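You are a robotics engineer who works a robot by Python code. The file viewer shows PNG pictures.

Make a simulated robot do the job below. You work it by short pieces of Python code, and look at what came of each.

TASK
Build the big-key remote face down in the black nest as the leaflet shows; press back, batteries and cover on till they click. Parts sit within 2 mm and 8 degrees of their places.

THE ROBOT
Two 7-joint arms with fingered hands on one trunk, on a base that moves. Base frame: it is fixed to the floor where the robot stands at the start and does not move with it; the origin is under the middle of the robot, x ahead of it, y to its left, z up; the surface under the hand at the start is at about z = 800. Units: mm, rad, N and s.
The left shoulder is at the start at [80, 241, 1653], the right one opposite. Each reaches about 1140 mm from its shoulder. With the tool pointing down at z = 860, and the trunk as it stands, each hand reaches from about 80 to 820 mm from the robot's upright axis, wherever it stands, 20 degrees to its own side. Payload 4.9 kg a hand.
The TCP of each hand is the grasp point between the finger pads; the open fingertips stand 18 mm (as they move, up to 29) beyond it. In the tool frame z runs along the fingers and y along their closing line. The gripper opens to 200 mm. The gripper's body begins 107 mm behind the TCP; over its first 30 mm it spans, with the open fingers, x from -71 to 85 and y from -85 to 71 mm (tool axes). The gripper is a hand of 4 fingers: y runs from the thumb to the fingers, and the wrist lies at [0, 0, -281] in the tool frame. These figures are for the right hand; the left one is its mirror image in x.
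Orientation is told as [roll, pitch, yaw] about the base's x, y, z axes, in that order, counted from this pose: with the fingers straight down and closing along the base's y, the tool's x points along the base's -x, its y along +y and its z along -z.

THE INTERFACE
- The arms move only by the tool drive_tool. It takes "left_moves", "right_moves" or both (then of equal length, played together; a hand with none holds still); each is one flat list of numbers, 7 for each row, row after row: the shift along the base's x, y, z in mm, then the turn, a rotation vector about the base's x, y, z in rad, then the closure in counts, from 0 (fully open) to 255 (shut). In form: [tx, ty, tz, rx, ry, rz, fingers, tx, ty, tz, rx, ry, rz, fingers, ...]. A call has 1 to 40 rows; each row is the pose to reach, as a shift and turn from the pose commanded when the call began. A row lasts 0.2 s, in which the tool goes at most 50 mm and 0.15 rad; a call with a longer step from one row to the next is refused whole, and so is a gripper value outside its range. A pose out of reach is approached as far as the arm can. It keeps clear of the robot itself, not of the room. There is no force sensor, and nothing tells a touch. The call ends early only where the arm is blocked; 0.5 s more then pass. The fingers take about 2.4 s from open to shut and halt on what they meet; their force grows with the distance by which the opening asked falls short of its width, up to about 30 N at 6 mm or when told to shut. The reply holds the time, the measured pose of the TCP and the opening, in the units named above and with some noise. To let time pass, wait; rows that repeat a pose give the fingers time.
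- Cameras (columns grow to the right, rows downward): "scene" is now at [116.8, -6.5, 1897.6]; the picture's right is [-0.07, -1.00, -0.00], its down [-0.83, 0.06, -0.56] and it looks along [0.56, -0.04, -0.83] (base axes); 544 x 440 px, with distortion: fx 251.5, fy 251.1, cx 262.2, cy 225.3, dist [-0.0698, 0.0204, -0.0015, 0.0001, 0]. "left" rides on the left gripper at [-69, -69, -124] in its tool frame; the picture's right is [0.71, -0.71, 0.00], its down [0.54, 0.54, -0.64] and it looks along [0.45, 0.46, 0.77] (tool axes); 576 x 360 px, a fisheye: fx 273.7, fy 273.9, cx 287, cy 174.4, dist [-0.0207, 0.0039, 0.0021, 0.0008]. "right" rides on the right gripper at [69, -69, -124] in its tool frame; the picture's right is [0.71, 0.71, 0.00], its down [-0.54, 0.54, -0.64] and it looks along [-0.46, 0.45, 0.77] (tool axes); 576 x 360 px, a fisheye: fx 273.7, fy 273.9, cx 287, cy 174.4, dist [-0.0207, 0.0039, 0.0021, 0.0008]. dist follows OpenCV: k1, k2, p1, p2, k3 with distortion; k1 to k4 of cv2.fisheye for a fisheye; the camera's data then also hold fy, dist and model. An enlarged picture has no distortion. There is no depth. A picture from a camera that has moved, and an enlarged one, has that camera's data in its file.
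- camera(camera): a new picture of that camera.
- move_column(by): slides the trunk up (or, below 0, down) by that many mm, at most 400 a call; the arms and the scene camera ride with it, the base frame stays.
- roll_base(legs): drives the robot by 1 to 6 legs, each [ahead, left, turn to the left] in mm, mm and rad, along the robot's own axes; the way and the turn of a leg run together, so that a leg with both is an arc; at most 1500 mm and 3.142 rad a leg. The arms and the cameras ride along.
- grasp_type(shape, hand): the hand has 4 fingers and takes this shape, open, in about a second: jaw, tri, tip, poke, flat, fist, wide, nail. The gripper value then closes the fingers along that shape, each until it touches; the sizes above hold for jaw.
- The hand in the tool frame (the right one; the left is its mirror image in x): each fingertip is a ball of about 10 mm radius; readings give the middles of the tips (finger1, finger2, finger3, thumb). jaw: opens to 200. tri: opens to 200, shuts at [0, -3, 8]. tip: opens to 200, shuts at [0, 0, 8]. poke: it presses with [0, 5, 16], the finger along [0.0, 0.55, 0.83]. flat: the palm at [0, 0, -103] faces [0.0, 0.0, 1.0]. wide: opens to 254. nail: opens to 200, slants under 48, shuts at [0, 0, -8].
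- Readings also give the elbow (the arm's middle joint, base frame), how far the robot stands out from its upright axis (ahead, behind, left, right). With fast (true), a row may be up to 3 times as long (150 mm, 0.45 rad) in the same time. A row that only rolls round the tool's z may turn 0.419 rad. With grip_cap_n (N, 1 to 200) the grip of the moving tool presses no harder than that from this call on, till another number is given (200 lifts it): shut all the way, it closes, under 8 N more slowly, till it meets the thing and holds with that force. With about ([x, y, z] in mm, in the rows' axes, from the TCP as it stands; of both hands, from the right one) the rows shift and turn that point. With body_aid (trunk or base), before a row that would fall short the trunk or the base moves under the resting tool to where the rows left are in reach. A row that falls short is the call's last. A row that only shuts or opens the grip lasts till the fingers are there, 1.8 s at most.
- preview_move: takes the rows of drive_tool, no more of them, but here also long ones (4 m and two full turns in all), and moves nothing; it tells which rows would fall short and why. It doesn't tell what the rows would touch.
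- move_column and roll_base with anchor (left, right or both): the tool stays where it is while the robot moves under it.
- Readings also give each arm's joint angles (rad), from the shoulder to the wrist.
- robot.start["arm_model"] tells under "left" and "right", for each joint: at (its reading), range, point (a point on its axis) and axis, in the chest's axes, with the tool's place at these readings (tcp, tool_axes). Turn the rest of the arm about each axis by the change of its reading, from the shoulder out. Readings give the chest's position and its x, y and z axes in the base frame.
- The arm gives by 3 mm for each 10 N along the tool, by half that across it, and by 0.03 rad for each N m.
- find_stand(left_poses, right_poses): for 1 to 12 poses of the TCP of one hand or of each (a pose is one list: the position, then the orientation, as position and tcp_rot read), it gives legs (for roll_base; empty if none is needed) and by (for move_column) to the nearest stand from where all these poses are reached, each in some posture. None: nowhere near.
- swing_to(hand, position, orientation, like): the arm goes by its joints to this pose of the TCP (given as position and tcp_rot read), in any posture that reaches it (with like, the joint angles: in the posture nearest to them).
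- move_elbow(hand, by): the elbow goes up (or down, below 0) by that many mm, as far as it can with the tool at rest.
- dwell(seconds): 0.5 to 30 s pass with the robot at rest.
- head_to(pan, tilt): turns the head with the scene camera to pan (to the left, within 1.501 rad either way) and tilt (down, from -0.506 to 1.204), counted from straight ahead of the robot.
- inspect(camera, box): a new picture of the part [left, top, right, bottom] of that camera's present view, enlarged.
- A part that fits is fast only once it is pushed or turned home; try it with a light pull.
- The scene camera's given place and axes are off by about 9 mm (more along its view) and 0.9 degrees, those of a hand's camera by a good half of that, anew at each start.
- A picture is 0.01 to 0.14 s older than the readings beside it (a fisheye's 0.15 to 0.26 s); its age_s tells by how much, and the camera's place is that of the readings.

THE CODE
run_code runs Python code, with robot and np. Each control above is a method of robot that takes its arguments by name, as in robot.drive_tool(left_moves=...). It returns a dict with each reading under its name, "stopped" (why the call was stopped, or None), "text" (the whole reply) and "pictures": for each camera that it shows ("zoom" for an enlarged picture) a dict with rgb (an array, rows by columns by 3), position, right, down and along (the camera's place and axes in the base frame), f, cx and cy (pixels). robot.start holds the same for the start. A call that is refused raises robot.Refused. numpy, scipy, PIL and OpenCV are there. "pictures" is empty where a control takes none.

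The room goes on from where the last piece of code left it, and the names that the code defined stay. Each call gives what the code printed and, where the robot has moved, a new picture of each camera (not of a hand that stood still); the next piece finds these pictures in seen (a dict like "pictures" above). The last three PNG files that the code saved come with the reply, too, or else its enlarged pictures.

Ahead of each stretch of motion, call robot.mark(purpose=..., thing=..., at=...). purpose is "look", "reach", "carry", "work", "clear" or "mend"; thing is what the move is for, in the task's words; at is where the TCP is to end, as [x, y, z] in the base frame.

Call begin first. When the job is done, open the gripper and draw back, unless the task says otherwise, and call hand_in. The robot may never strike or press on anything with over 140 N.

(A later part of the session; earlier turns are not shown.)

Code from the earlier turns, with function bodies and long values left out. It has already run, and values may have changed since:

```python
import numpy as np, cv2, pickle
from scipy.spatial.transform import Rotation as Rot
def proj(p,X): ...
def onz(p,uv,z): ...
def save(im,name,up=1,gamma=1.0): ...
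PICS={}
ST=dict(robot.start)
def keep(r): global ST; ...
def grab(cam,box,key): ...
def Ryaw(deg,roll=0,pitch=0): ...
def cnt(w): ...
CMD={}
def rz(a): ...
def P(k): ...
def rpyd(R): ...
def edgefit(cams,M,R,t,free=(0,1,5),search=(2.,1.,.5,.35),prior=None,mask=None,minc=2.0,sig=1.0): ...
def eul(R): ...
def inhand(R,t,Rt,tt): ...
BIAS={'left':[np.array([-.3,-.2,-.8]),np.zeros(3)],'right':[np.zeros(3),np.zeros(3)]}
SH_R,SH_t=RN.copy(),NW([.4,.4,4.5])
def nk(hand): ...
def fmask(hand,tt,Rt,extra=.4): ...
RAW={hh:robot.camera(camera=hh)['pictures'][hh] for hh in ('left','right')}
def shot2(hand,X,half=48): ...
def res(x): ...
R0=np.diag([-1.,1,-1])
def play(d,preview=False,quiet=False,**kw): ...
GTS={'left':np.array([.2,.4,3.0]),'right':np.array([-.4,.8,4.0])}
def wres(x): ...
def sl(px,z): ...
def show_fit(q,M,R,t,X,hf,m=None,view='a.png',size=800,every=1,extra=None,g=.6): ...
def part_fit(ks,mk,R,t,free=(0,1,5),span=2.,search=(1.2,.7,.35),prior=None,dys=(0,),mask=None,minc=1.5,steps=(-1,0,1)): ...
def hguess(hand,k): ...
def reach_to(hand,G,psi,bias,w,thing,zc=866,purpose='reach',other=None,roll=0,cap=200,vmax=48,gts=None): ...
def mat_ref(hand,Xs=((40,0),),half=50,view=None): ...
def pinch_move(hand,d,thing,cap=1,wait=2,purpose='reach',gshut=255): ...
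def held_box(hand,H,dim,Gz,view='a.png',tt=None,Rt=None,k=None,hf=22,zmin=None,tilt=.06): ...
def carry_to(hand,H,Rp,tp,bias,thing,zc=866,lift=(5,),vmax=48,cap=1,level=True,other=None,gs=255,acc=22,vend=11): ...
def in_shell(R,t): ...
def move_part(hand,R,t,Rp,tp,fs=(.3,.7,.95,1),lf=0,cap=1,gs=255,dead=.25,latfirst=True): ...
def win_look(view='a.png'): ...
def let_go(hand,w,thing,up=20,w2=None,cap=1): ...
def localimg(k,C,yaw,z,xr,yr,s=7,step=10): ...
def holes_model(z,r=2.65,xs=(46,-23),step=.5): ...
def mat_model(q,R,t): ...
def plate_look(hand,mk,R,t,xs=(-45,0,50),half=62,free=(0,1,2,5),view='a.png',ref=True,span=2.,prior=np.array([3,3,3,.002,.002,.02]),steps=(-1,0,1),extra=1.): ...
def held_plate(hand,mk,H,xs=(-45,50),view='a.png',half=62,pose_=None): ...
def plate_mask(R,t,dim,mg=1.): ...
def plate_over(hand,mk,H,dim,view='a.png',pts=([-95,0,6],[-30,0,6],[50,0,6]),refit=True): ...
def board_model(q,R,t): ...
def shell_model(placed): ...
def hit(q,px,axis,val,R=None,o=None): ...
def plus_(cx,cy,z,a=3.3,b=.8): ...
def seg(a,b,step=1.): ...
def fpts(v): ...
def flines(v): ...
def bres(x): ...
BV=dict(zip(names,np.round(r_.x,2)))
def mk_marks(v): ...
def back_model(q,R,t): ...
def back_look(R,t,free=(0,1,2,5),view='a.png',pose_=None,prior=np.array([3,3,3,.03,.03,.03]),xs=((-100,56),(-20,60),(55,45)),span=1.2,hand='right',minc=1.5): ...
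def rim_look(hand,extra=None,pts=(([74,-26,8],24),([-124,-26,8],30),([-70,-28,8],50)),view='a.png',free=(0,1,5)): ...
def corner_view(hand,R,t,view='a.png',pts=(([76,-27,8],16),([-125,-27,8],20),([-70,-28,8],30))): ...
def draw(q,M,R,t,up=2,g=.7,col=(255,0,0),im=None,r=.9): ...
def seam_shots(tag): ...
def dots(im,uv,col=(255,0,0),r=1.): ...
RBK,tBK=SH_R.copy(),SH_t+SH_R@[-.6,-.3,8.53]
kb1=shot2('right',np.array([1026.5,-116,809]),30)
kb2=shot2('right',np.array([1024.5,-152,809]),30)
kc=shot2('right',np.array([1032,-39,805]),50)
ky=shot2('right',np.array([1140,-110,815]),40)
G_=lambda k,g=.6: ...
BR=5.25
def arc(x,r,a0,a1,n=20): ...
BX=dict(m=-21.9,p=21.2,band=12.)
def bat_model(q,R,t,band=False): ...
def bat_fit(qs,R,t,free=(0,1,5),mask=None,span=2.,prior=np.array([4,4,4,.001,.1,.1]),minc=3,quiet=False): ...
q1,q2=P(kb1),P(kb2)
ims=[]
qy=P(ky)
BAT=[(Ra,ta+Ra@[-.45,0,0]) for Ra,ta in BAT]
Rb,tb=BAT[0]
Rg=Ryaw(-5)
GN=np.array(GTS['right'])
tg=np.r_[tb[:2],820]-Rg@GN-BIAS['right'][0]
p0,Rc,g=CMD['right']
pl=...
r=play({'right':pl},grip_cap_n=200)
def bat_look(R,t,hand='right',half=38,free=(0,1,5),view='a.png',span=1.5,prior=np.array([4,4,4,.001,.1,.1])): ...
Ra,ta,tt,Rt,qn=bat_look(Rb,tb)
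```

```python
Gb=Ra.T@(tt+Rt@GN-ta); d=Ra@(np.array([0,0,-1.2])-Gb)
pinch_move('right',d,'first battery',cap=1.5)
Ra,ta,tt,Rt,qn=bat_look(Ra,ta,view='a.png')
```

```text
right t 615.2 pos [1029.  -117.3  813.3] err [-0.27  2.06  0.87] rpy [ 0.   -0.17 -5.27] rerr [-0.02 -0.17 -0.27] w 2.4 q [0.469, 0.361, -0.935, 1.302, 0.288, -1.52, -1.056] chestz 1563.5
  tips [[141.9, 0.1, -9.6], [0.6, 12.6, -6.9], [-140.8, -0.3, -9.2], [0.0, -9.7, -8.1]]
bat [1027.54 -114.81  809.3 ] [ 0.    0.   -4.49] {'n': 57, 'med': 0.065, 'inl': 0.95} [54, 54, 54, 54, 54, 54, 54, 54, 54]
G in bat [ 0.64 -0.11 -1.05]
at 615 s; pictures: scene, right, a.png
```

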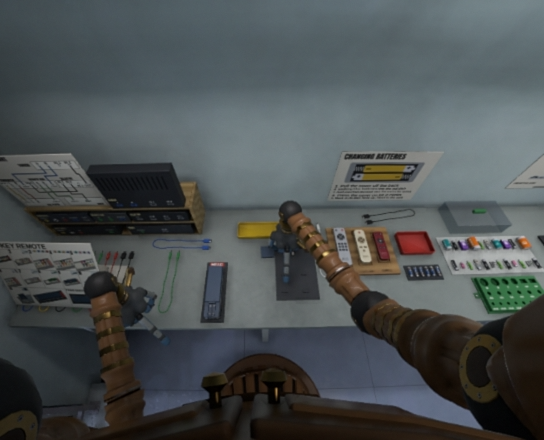

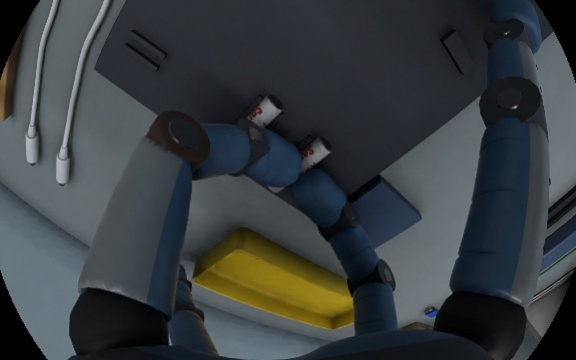

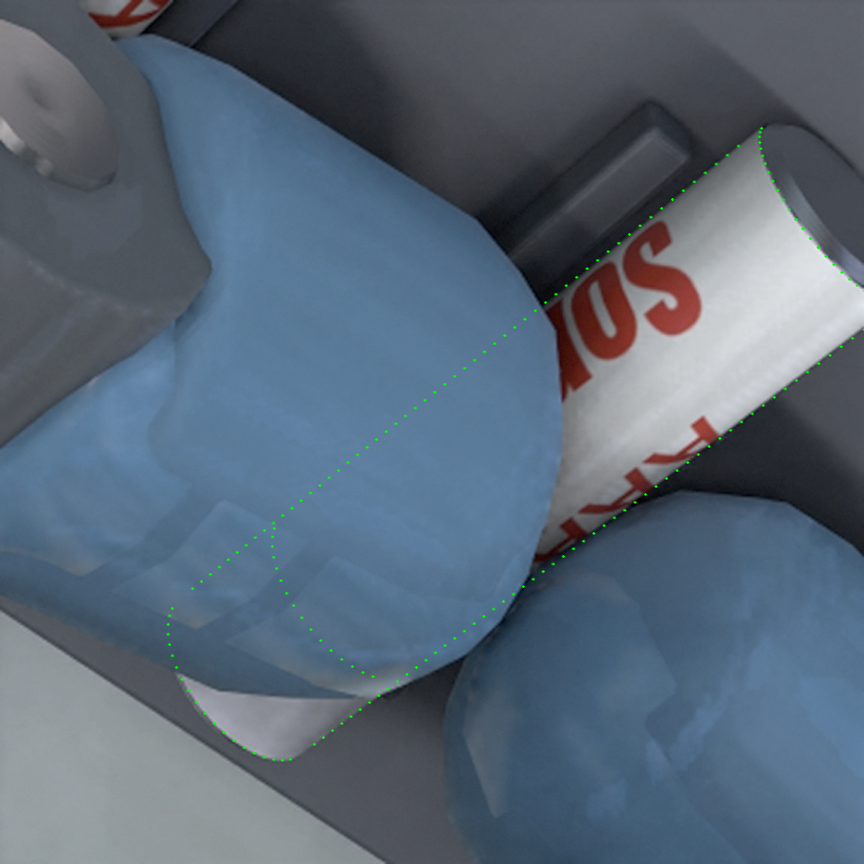

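```python
H0=inhand(Ra,ta,Rt,tt); p0,Rc,g=CMD['right']
robot.mark(purpose='carry',thing='first battery',at=[float(v) for v in p0+[0,0,9]])
r=play({'right':[(p0+[0,0,z_],Rc,255) for z_ in (.4,1,1.8,3.2,5.5,9)]},grip_cap_n=1.5)
k=shot2('right',ta,38); tt,Rt=hguess('right',k)
Ra,ta,tt,Rt,qn=bat_look(Rt@H0[0],tt+Rt@H0[1],free=(0,1,2,4,5),view='a.png',half=42,prior=np.array([2,2,1,.001,.05,.1]))
H=inhand(Ra,ta,Rt,tt); print(H[1],H0[1])
```

```text
right t 617.0 pos [1029.6 -118.5  820.6] err [ 0.33  0.86 -0.83] rpy [ 0.06  0.   -5.44] rerr [ 0.06 -0.01 -0.44] w 0.0 q [0.475, 0.36, -0.934, 1.325, 0.286, -1.543, -1.054] chestz 1563.5
  tips [[142.4, -0.2, -10.3], [0.1, 8.9, -8.7], [-143.3, -0.1, -10.1], [0.4, -8.1, -8.2]]
bat [1027.76 -113.36  819.  ] [  1.18 -13.68  -2.59] {'n': 29, 'med': 0.034, 'inl': 0.9} [26, 22, 22, 22, 16, 11, 11, 9, 6]
G in bat [ 0.3  -2.01 -2.2 ]
[0.61 3.43 1.89] [0.34 1.6  2.95]
at 617 s; pictures: scene, right, a.png
```

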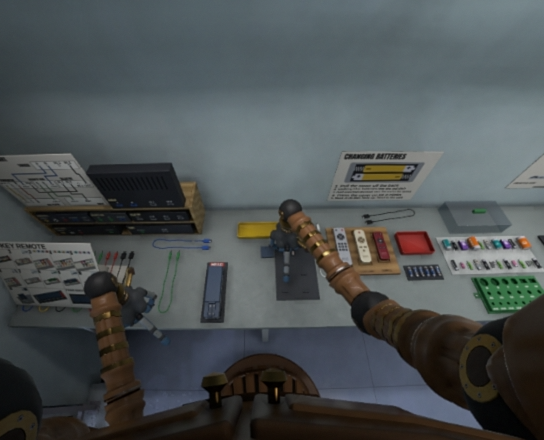

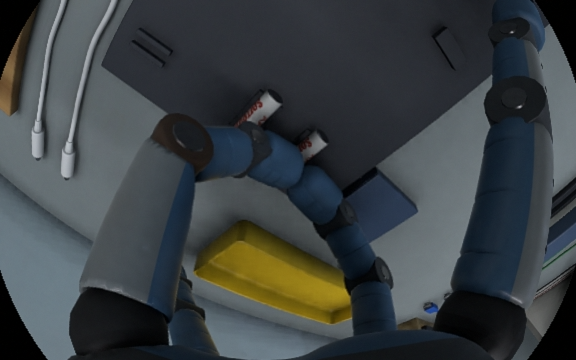

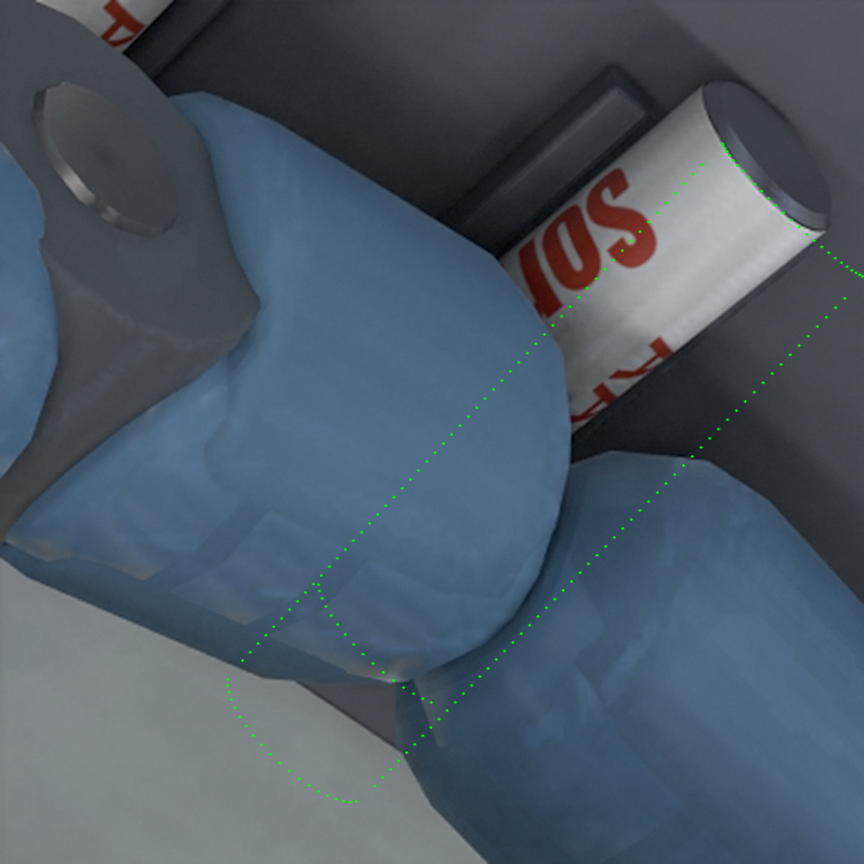

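```python
qA=q1; qB=qn
def crop(q,X,hf=60,s=6):
    u,v=proj(q,X)[0]; u0,v0=int(u-hf),int(v-hf); im=(255*(q['rgb']/255.)**.45).astype(np.uint8); im=cv2.copyMakeBorder(im,200,200,200,200,cv2.BORDER_CONSTANT)[v0+200:v0+200+2*hf,u0+200:u0+200+2*hf]
    return cv2.resize(im,None,fx=s,fy=s,interpolation=cv2.INTER_CUBIC),(u0,v0)
Rb,tb=BAT[0]; X=tb+Rb@[-17,-6,-4]
(a,oa),(b,ob)=crop(qA,X),crop(qB,X); print(oa,ob)
for im,q,o in ((a,qA,oa),(b,qB,ob)):
    for z_ in (804,806,808):
        for y_ in (-7.5,-4.5):
            uv=(proj(q,np.r_[(tb+Rb@[-17.8,y_,0])[:2],z_])-o+.5)*6-.5; dots(im,uv,(255,0,0) if y_<-5 else (0,255,0),2.5)
save(np.hstack([a,b]),'a.png')
```

```text
(344, 73) (360, 3)
at 617 s; pictures: a.png
```

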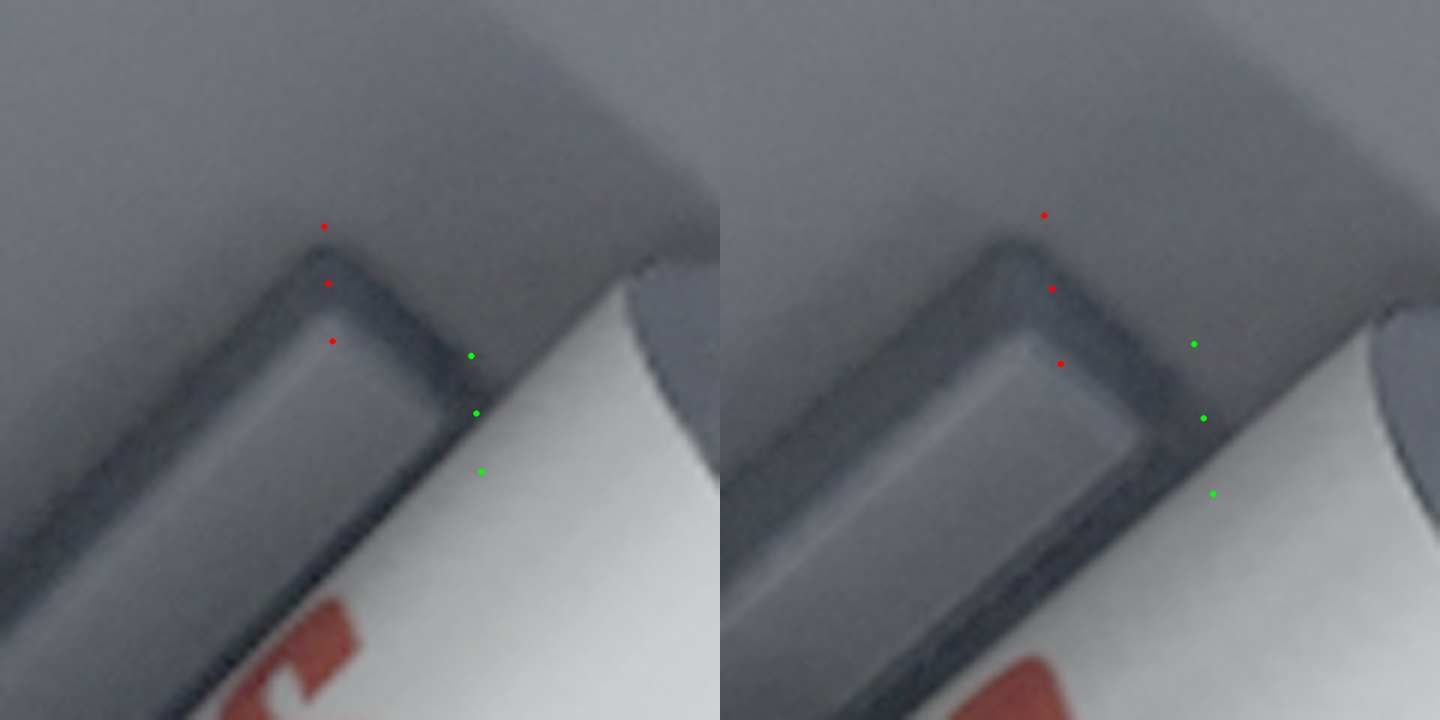

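```python
Ra,ta,tt,Rt,qn=bat_look(rz(np.radians(-3.5)),np.array([1027.8,-115,809.3]),view=None,half=42)
Gb=Ra.T@(tt+Rt@GN-ta); d=Ra@(np.array([0,0,-3.3])-Gb); d[0]=0; d[1]*=abs(d[1])>.3; print(d)
p0,Rc,g=CMD['right']; tg=p0+d; g=cnt(7)
robot.mark(purpose='mend',thing='first battery',at=[float(v) for v in tg])
r=play({'right':[(p0,Rc,g)]},grip_cap_n=200,quiet=True)
r=play({'right':[(p0+np.r_[d[:2],d[2]*f_],Rc,g) for f_ in (.15,.5,.85,1,1)]},grip_cap_n=200)
Ra,ta,tt,Rt,qn=bat_look(Ra,ta,view='a.png',half=42)
```

```text
bat [1028.69 -115.01  809.3 ] [ 0.   0.  -3.8] {'n': 71, 'med': 0.044, 'inl': 0.97} [69, 69, 69, 69, 69, 69, 69, 69, 51]
G in bat [-0.17 -0.37  7.59]
[  0.     0.36 -10.89]
right t 619.6 pos [1028.9 -117.8  810.7] err [-0.37  1.2   0.16] rpy [ 0.06  0.   -5.44] rerr [ 0.06 -0.01 -0.44] w 6.7 q [0.464, 0.361, -0.932, 1.297, 0.286, -1.517, -1.054] chestz 1563.5
  tips [[146.0, -0.4, -12.8], [0.3, 13.3, -7.8], [-144.7, 0.3, -11.6], [0.0, -12.8, -8.0]]
bat [1028.32 -115.64  809.3 ] [ 0.    0.   -4.07] {'n': 95, 'med': 0.038, 'inl': 0.99} [94, 92, 92, 92, 92, 92, 91, 91, 91]
G in bat [-0.14  0.68 -2.97]
at 620 s; pictures: scene, right, a.png
```

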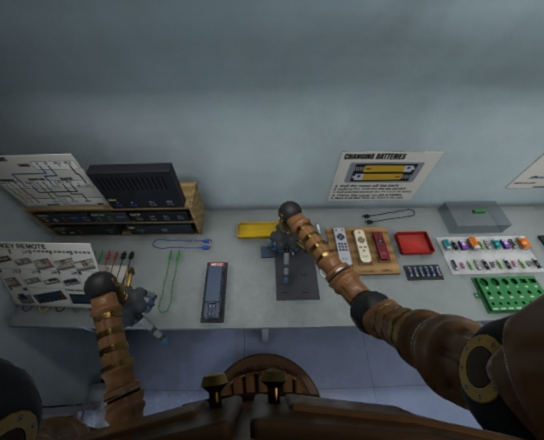

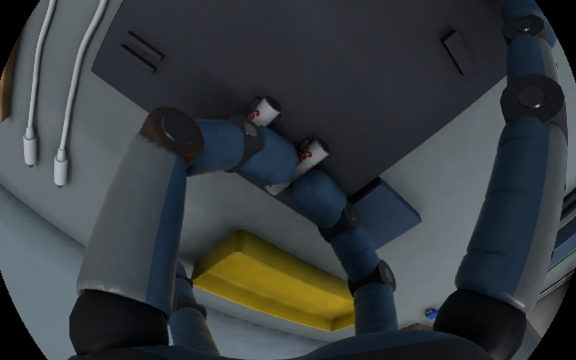

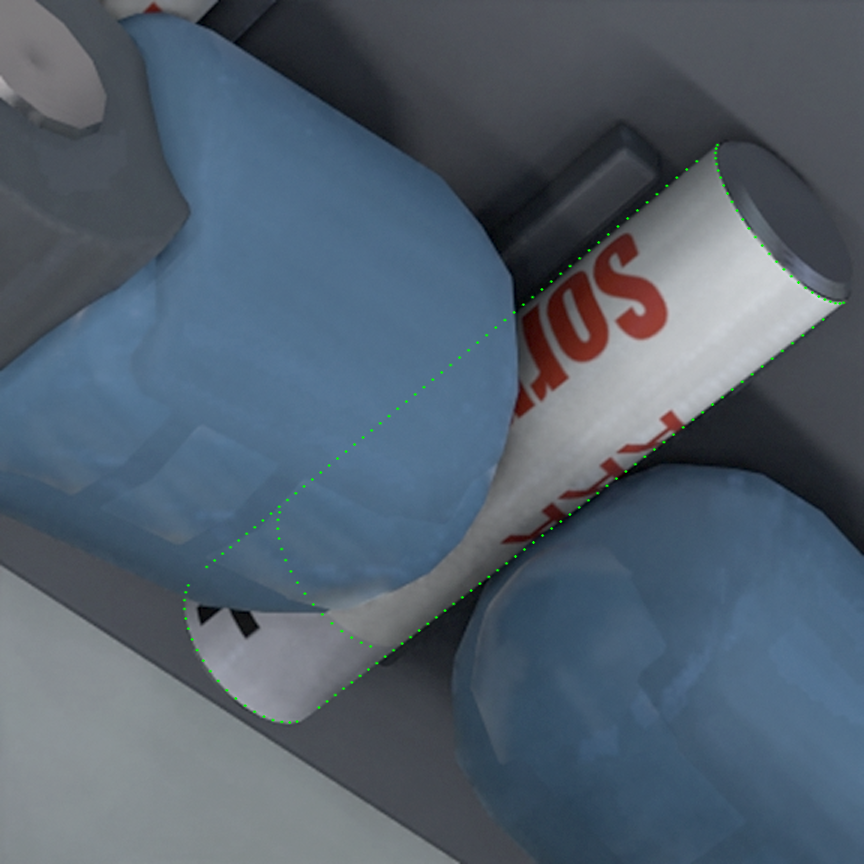

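```python
p0,Rc,g=CMD['right']
r=play({'right':[(p0,Rc,255)]*2},grip_cap_n=2)
Ra,ta,tt,Rt,qn=bat_look(Ra,ta,view=None,half=42); H0=inhand(Ra,ta,Rt,tt)
robot.mark(purpose='carry',thing='first battery',at=[float(v) for v in p0+[0,0,9]])
r=play({'right':[(p0+[0,0,z_],Rc,255) for z_ in (.4,.9,1.5,2.2,3.2,4.6,6.5,9)]},grip_cap_n=2)
k=shot2('right',ta,38); tt,Rt=hguess('right',k)
Ra,ta,tt,Rt,qn=bat_look(Rt@H0[0],tt+Rt@H0[1],free=(0,1,2,4,5),view='a.png',half=42,prior=np.array([2,2,1,.001,.05,.1]))
H=inhand(Ra,ta,Rt,tt); print(H[1],H0[1])
```

```text
right t 620.6 pos [1028.9 -117.4  810.6] err [-0.37  1.6   0.06] rpy [ 0.    0.   -5.39] rerr [ 0.    0.   -0.39] w 2.6 q [0.464, 0.361, -0.932, 1.297, 0.286, -1.517, -1.054] chestz 1563.5
  tips [[138.8, -0.6, -7.1], [0.5, 12.5, -6.2], [-134.9, 0.2, -3.9], [0.5, -10.6, -8.4]]
bat [1028.38 -115.45  809.3 ] [ 0.    0.   -4.85] {'n': 78, 'med': 0.041, 'inl': 0.87} [68, 68, 68, 68, 68, 68, 68, 67, 67]
G in bat [-0.21  0.68 -3.04]
right t 623.3 pos [1030.2 -117.6  819.9] err [0.93 1.4  0.36] rpy [-0.06 -0.06 -5.44] rerr [-0.06 -0.05 -0.44] w 2.7 q [0.468, 0.361, -0.93, 1.318, 0.286, -1.538, -1.054] chestz 1563.5
  tips [[137.5, -0.1, -6.7], [-0.9, 11.0, -7.1], [-134.9, 0.2, -3.9], [-0.4, -11.8, -8.2]]
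bat [1029.47 -115.3   817.2 ] [ 0.11 -1.29 -6.12] {'n': 74, 'med': 0.011, 'inl': 1.0} [74, 74, 74, 73, 73, 73, 73, 72, 64]
G in bat [-0.99  0.34 -2.09]
[-1.23  1.14  1.89] [-0.52  0.83  0.96]
at 623 s; pictures: scene, right, a.png
```

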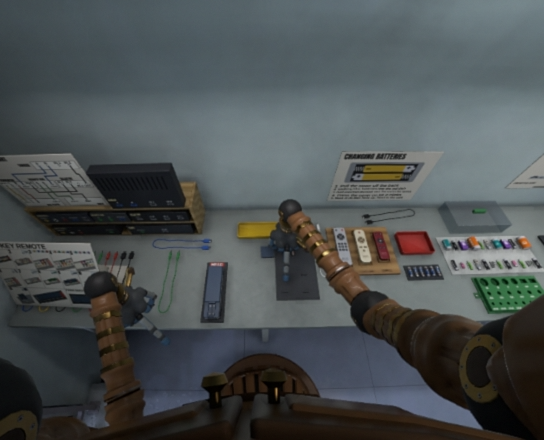

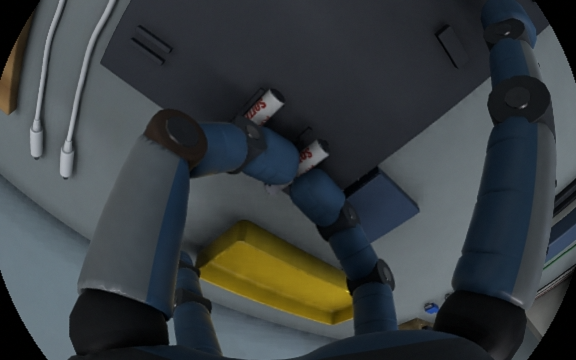

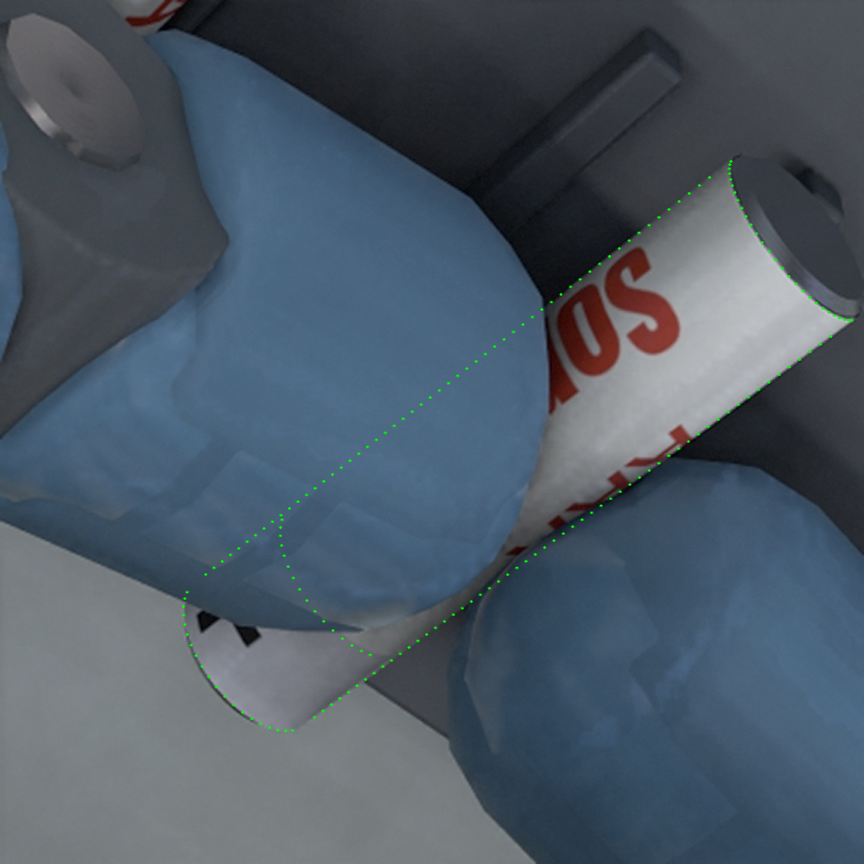

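```python
def Rpitch(psi,pitch,roll=0): return rz(np.radians(psi))@Rot.from_euler('xy',[roll,pitch],degrees=True).as_matrix()@R0
dyaw=eul(CMD['right'][1]@H[0])[2]-(-5.); Rh=Rpitch(-3.23-dyaw,-3); Rp=Rh@H[0]; print(eul(Rp))
tp=tBK+RBK@[-101.05,-6.96,23]
carry_to('right',H,Rp,tp,(-1,2.4,0),'first battery',zc=866,lift=(4,12),vmax=44,cap=1.5,level=False,acc=14,vend=8)
k=shot2('right',tp,38); tt,Rt=hguess('right',k)
Ra,ta,tt,Rt,qn=bat_look(Rt@H[0],tt+Rt@H[1],free=(0,1,2,4,5),view='a.png',half=42,prior=np.array([2,2,1,.001,.05,.1]))
H=inhand(Ra,ta,Rt,tt); print(H[1])
Rk,tk,_,_=back_look(RBK,tBK,free=(0,1,2,5),view='b.png',pose_=(tt,Rt),xs=((-105,50),(-50,50),(20,45)))
print('bat in back',Rk.T@(ta-tk),eul(Rk.T@Ra))
```

```text
[ 0.15 -4.25 -3.23]
to [782.65 183.75 847.09] [-0.   -3.   -2.47]
right t 627.8 pos [783.  186.3 845.5] err [ 0.35  2.55 -1.59] rpy [ 0.17 -3.32 -2.64] rerr [ 0.16 -0.33 -0.16] w 2.7 q [0.003, 0.216, -1.129, 1.571, 0.143, -1.641, -0.393] chestz 1563.7
  tips [[138.7, 0.4, -7.6], [0.8, 10.5, -7.4], [-138.7, -0.3, -6.7], [-0.4, -11.8, -8.2]]
18 rows
bat [782.68 187.83 844.44] [ 0.21 -4.05 -3.05] {'n': 75, 'med': 0.008, 'inl': 0.97} [73, 73, 73, 73, 73, 73, 73, 73, 73]
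G in bat [-0.63  0.54 -2.27]
[-0.9   0.95  1.72]
back off by [-0.04  0.53 -0.57] [0.   0.   0.13] {'n': 200, 'med': 0.024, 'inl': 0.89} [178, 178, 176, 176, 176, 176, 176]
bat in back [-101.39   -6.68   22.74] [ 0.21 -4.05  0.06]
at 628 s; pictures: scene, right, a.png, b.png
```

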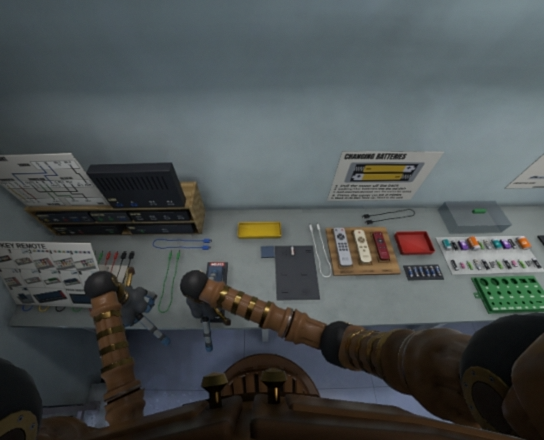

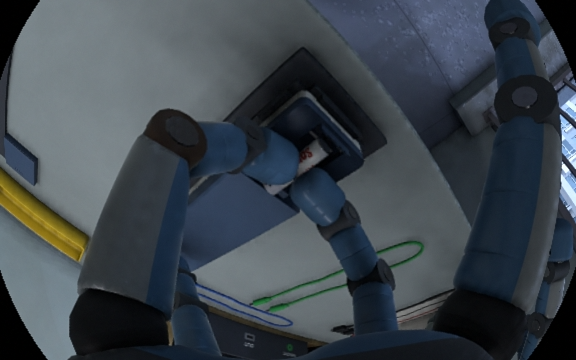

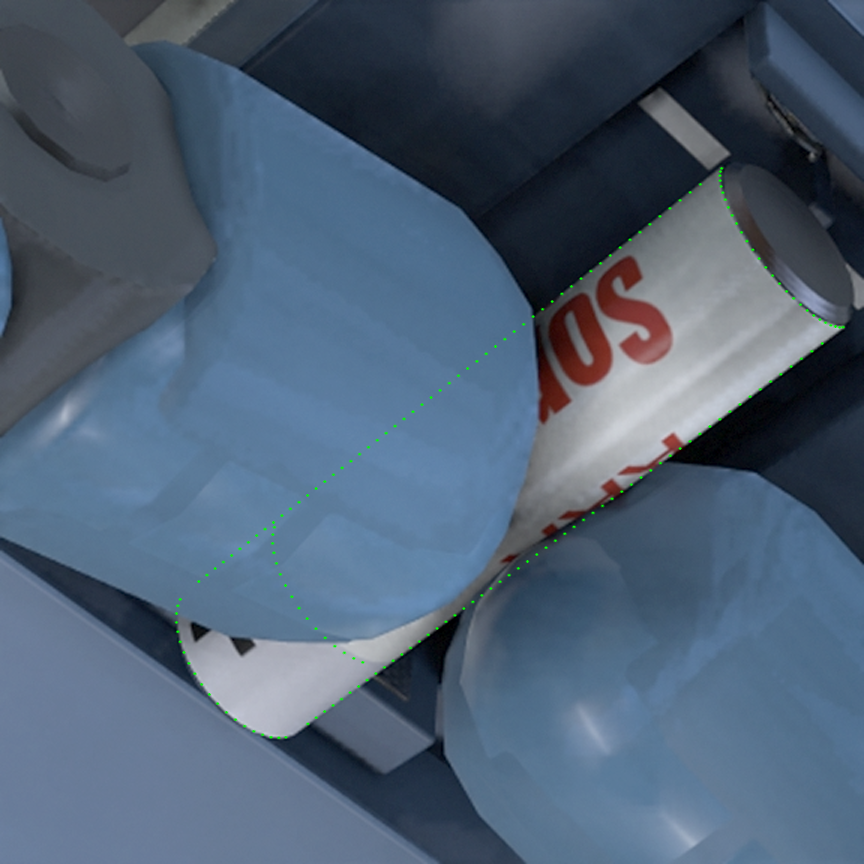

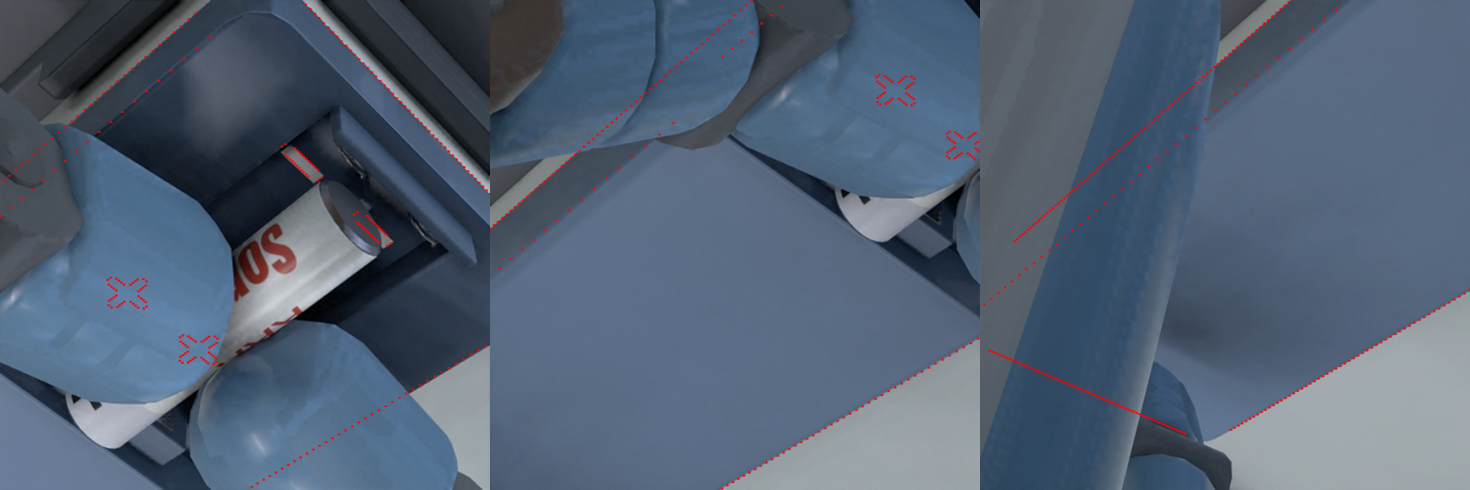

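```python
tp=tk+Rk@[-101.05,-6.96,11.9]
robot.mark(purpose='carry',thing='first battery',at=[float(v) for v in CMD['right'][0]+[0,0,-11]])
move_part('right',Ra,ta,Ra,tp,fs=(.2,.55,.85,.97,1),cap=1.5,dead=.25)
def bay_look(H,tp,vw=True):
    k=shot2('right',tp,38); tt,Rt=hguess('right',k)
    Ra,ta,tt,Rt,qn=bat_look(Rt@H[0],tt+Rt@H[1],free=(0,1,2,4,5),view='a.png' if vw else None,half=46,prior=np.array([2,2,1,.001,.05,.1]))
    Rk,tk,_,_=back_look(RBK,tBK,free=(0,1,2,5),view=None,pose_=(tt,Rt),xs=((-105,50),(-50,50),(20,45)))
    print('in hand',inhand(Ra,ta,Rt,tt)[1],'bat in back',Rk.T@(ta-tk),eul(Rk.T@Ra)); return Ra,ta,Rk,tk,tt,Rt
Ra,ta,Rk,tk,tt,Rt=bay_look(H,tp)
```

```text
move [  0.32  -0.29 -10.84] [0. 0. 0.]
bat [783.32 187.07 835.49] [ 0.32 -5.22 -3.61] {'n': 82, 'med': 0.013, 'inl': 0.98} [80, 80, 80, 80, 80, 80, 80, 80, 56]
G in bat [-1.28  0.27 -3.  ]
back off by [ 0.25 -1.32 -1.37] [0.   0.   0.34] {'n': 170, 'med': 0.031, 'inl': 0.88} [150, 149, 141, 139, 59, 59, 59]
in hand [-1.47  1.21  0.96] bat in back [-101.12   -5.21   14.59] [ 0.32 -5.22 -0.72]
at 633 s; pictures: scene, right, a.png
```

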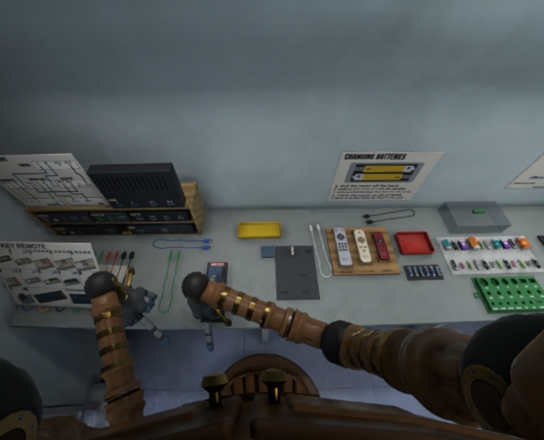

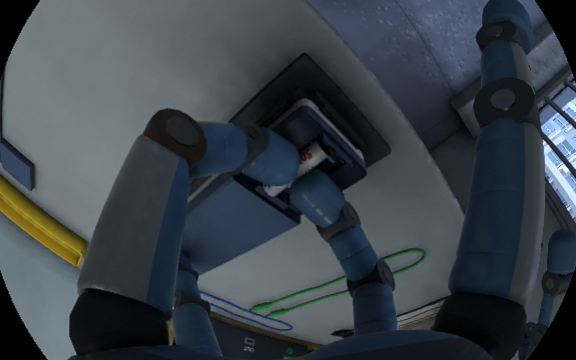

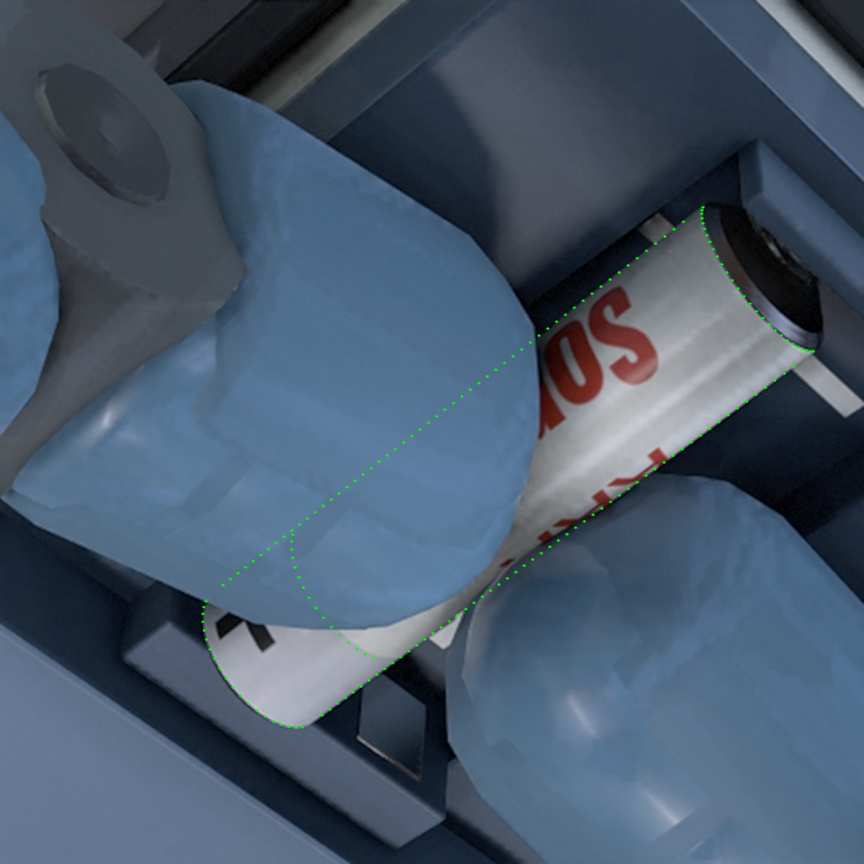

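```python
print({k:v for k,v in ST.items() if 'right' in k} if isinstance(ST,dict) else ST)
print(CMD['right'][0],tt,rpyd(Rt))
print(BV)
def bay_model(q,R,t):
    o=R.T@(q['position']-t); v=BV; E=[back_model(q,R,t)]
    return np.vstack(E)
k=shot2('right',tk+Rk@[-100,0,10],56); q=P(k)
im=draw(q,back_model(q,Rk,tk),Rk,tk,up=1.6,r=1); 
X=np.array([[-78,-12.7,14.1],[-78,12.7,14.1],[-73,-12.7,14.1],[-73,12.7,14.1],[-125.6,-12.7,13.8],[-125.6,12.7,13.8],[-125.6,-12.7,9.1],[-78,12.7,9.1],[-110,12.7,9.1],[-110,-12.7,9.1]])
dots(im,(proj(q,X@Rk.T+tk)+.5)*1.6-.5,(0,255,0),2.5); save(im,'a.png'); qq=q
```

```text
{'right_position': [782.5, 185.1, 836.8], 'right_tcp_rot': [0.003, -0.058, -0.046], 'right_gripper_width': 3.8, 'right_shape': 'nail', 'right_fingertips': [[138.1, -0.4, -5.2], [-1.1, 11.8, -8.2], [-137.7, 0.6, -6.0], [-0.4, -11.8, -8.2]], 'right_joint angles': [0.026, 0.222, -1.161, 1.55, 0.15, -1.614, -0.387], 'right_elbow': [583.1, -188.0, 1129.4], "right joints allow a turn about the tool's z of": [3.491, -3.665]}
[782.97 183.45 836.25] [781.74 185.93 836.36] [ 0.12 -3.3  -2.59]
{'xp': np.float64(-85.5), 'xm': np.float64(-116.57), 'yb': np.float64(6.96), 'zf': np.float64(4.03), 'xh0': np.float64(-78.02), 'xh1': np.float64(-73.16), 'yh': np.float64(12.67), 'zh': np.float64(14.12), 'xt0': np.float64(-126.99), 'xt1': np.float64(-125.56), 'zt': np.float64(13.8), 'xd0': np.float64(-120.67), 'xd1': np.float64(-80.97), 'yd': np.float64(0.85), 'zd': np.float64(9.12), 'zp': np.float64(9.07), 'zw': np.float64(15.79), 'H': np.float64(18.09), 'yc': np.float64(26.86), 'xhe': np.float64(78.58), 'xs': np.float64(-72.99)}
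at 635 s; pictures: a.png
```

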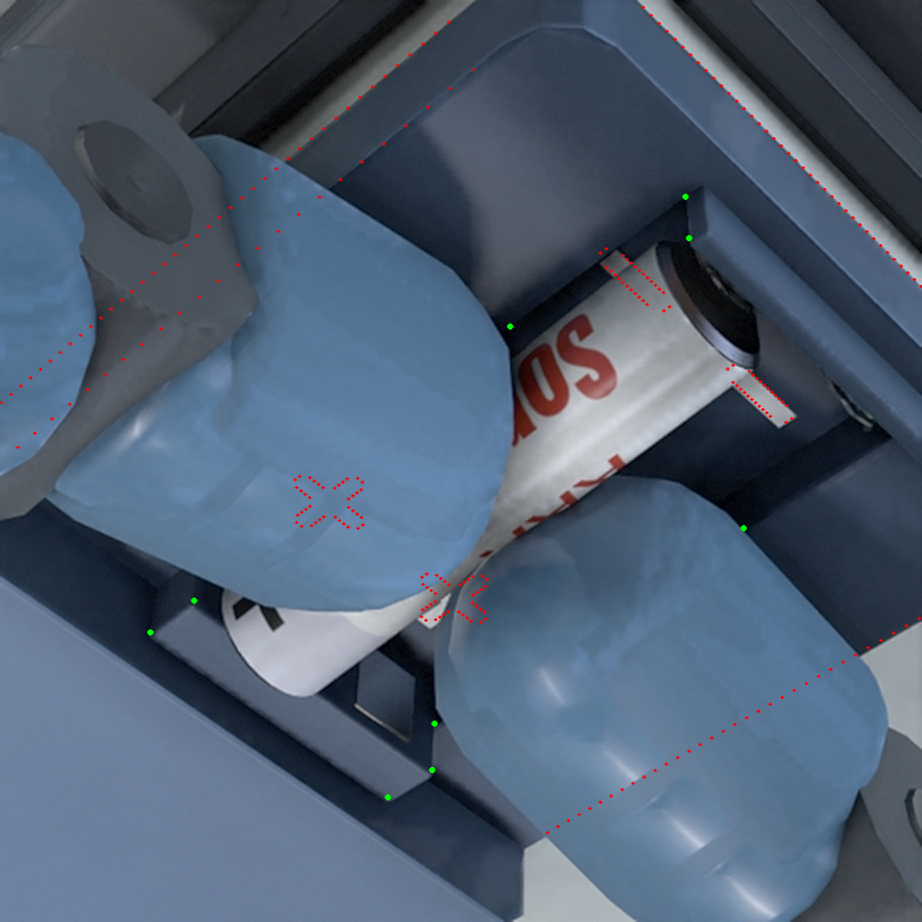

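```python
X=tk+Rk@[-101,-5,12]
kl=shot2('left',X,30); ql=P(kl)
im=cv2.resize(G_(kl),None,fx=1.6,fy=1.6,interpolation=cv2.INTER_CUBIC); save(im,'a.png')
r=robot.camera(camera='scene'); u,v=proj(dict(RAW['scene']),X)[0]; ks=nk('scene'); grab('scene',[u-14,v-14,u+14,v+14],ks); save(G_(ks),'b.png')
```

```text
at 635 s; pictures: a.png, b.png
```

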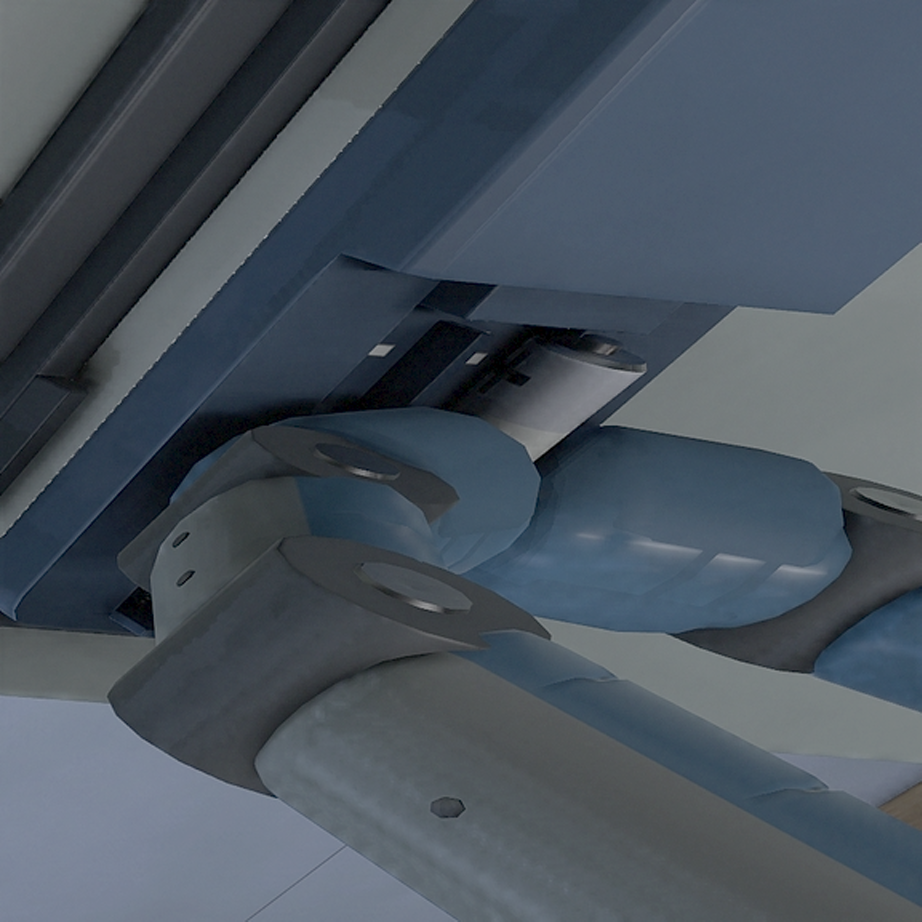

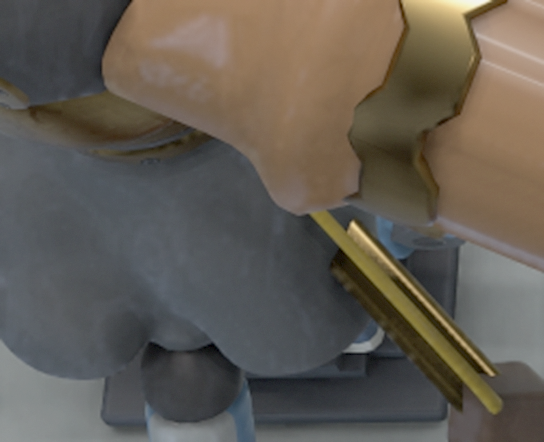

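```python
def in_frame(q,R,t):
    q=dict(q); q['position']=R.T@(q['position']-t)
    for k_ in ('right','down','along'): q[k_]=R.T@q[k_]
    return q
def bk_model2(q,R,t):
    v=BV; o=R.T@(q['position']-t); s=1 if o[1]>0 else -1
    E=[seg([-124,s*29,0],[20,s*29,0],1.2),seg([-124,s*29,v['zp']],[-75,s*29,v['zp']],1.2),seg([-72,-s*28.3,17.1],[20,-s*28.3,17.1],1.2),seg([-73,-26,18.09],[-73,26,18.09],.8),seg([-78,-12,14.12],[-78,12,14.12],.8),seg([-120,s*12.67,9.07],[-80,s*12.67,9.07],1.)]
    return np.vstack(E)
ptsL=np.array([[-73,29,9.07],[-73,-26.86,18.09],[-78.02,-12.67,14.12],[-78.02,12.67,14.12]])
im=cv2.resize(G_(kl),None,fx=1.6,fy=1.6,interpolation=cv2.INTER_CUBIC)
print((proj(ql,ptsL@Rk.T+tk)+.5)*1.6-.5)
obs=np.array([[341,255],[834,313],[652,333],[489,319]])
from scipy.optimize import least_squares
f=lambda p:((proj(ql,ptsL[:3]@Rk.T+tk+p)+.5)*1.6-.5-obs[:3]).ravel()
s=least_squares(f,np.zeros(3)); print(s.x,np.round(s.fun,1))
RL,tL,i=edgefit([ql],bk_model2(ql,Rk,tk+s.x),Rk,tk+s.x,free=(0,1,2,5),search=(1,.6,.35),minc=1.5,prior=np.array([3,3,3,.01,.01,.01])); print(tL-tk,i)
im=draw(ql,bk_model2(ql,RL,tL),RL,tL,up=1.6,r=1)
Rb_,tb_=Rk.T@Ra,Rk.T@(ta-tk); qL=in_frame(ql,RL,tL)
im=draw(qL,bat_model(qL,Rb_,tb_),Rb_,tb_,up=1.6,r=1,im=im,col=(0,255,0)); save(im,'a.png')
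```

```text
[[347.5  243.44]
 [844.39 304.5 ]
 [654.53 323.64]
 [470.7  307.53]]
[-1.29 -0.81 -0.23] [ 1.8 -1.5  2.3  1.4 -4.1  0.1]
[-1.19 -0.24  0.05] {'n': 198, 'med': 0.026, 'inl': 0.88}
at 635 s; pictures: a.png
```

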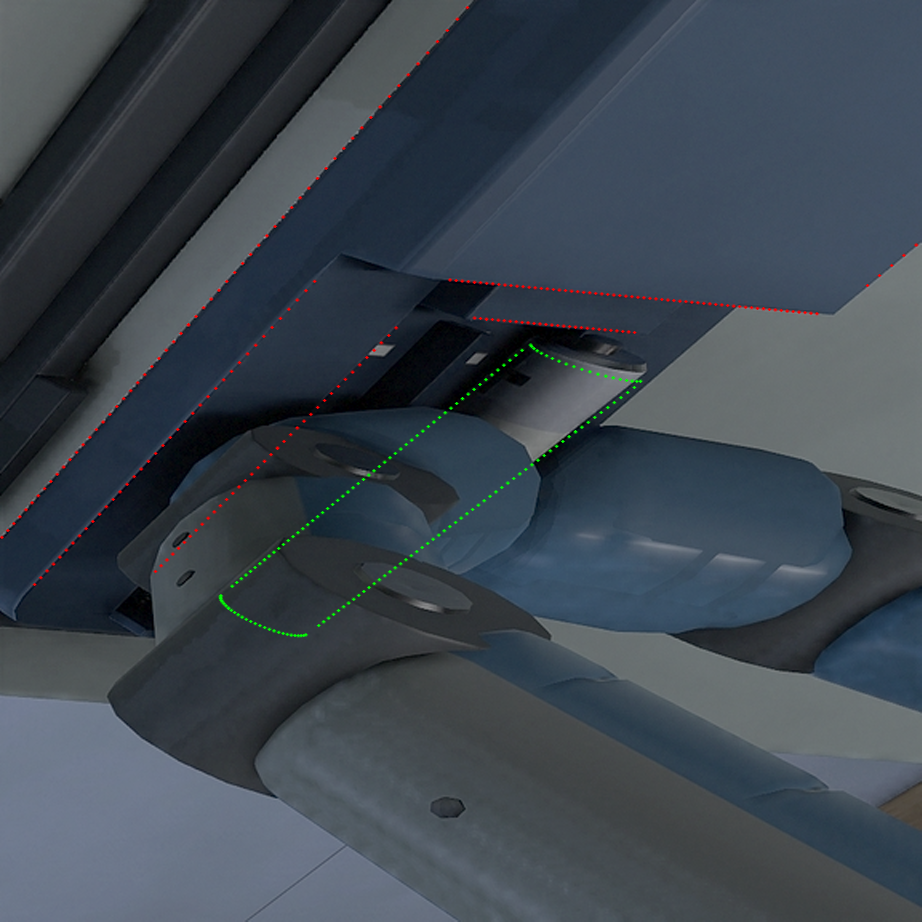

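```python
def bay2(Rb_,tb_,view='a.png',fit=True,maskf=True,others=()):
    global RL,tL,Rk,tk
    X=tk+Rk@tb_; kr=shot2('right',X,46); tt,Rt=hguess('right',kr); qr=P(kr); fm_=fmask('right',tt,Rt,1.)
    Rk,tk,_,_=back_look(RBK,tBK,free=(0,1,2,5),view=None,pose_=(tt,Rt),xs=((-105,50),(-50,50),(20,45)))
    kl=shot2('left',tL+RL@[-101,-5,12],30); ql=P(kl)
    RL,tL,i=edgefit([ql],bk_model2(ql,RL,tL),RL,tL,free=(0,1,2,5),search=(1,.6,.35),minc=1.5,prior=np.array([1,1,.3,.01,.01,.01])); print('left back',tL-tBK,i)
    qR,qL=in_frame(qr,Rk,tk),in_frame(ql,RL,tL)
    if fit:
        Rb_,tb_=bat_fit([qR],Rb_,tb_,free=(0,1,2,4,5),mask=lambda q,X: fm_(qr,X@Rk.T+tk),span=1.2,prior=np.array([2,2,1,.001,.05,.1]))
    print('G in back',Rk.T@(tt+Rt@GN-tk),'bat in hand',Rt.T@(tk+Rk@tb_-tt))
    ims=[]
    for q in (qR,qL):
        im=draw(q,bat_model(q,Rb_,tb_),Rb_,tb_,up=1.3,r=.8,col=(0,255,0),g=.6); ims.append(im)
    save(np.hstack(ims),view); return Rb_,tb_,qR,qL
p0,Rc,g=CMD['right']; d=Rk@[-.5,-1.6,0]
r=play({'right':[(p0+d*min(1,f_*2.5)+[0,0,-2.6*f_],Rc,255) for f_ in (.15,.5,.9,1)]},grip_cap_n=1.5)
Rb_,tb_,qR,qL=bay2(Rb_,tb_+[0,-1.6,-2.3])
```

```text
right t 635.9 pos [782.  183.2 836.3] err [-0.39  1.32  2.65] rpy [ 0.17 -3.38 -2.64] rerr [ 0.15 -0.39 -0.16] w 4.7 q [0.033, 0.215, -1.162, 1.55, 0.141, -1.611, -0.393] chestz 1562.0
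  tips [[138.1, -0.4, -5.2], [-0.3, 12.0, -8.2], [-137.7, 0.6, -6.0], [0.0, -10.7, -9.1]]
back off by [ 0.47  0.09 -0.96] [0.   0.   0.19] {'n': 174, 'med': 0.02, 'inl': 0.89} [155, 155, 155, 155, 155, 155, 155]
left back [-0.85 -1.74 -0.94] {'n': 196, 'med': 0.026, 'inl': 0.91}
bat [-101.07   -7.26   14.02] [ 0.31 -4.73 -0.51] {'n': 83, 'med': 0.014, 'inl': 0.96} [80, 80, 80, 80, 80, 80, 80, 80, 63]
G in back [-102.38   -7.73    9.32] bat in hand [-1.88  1.97 -0.62]
at 638 s; pictures: scene, a.png
```

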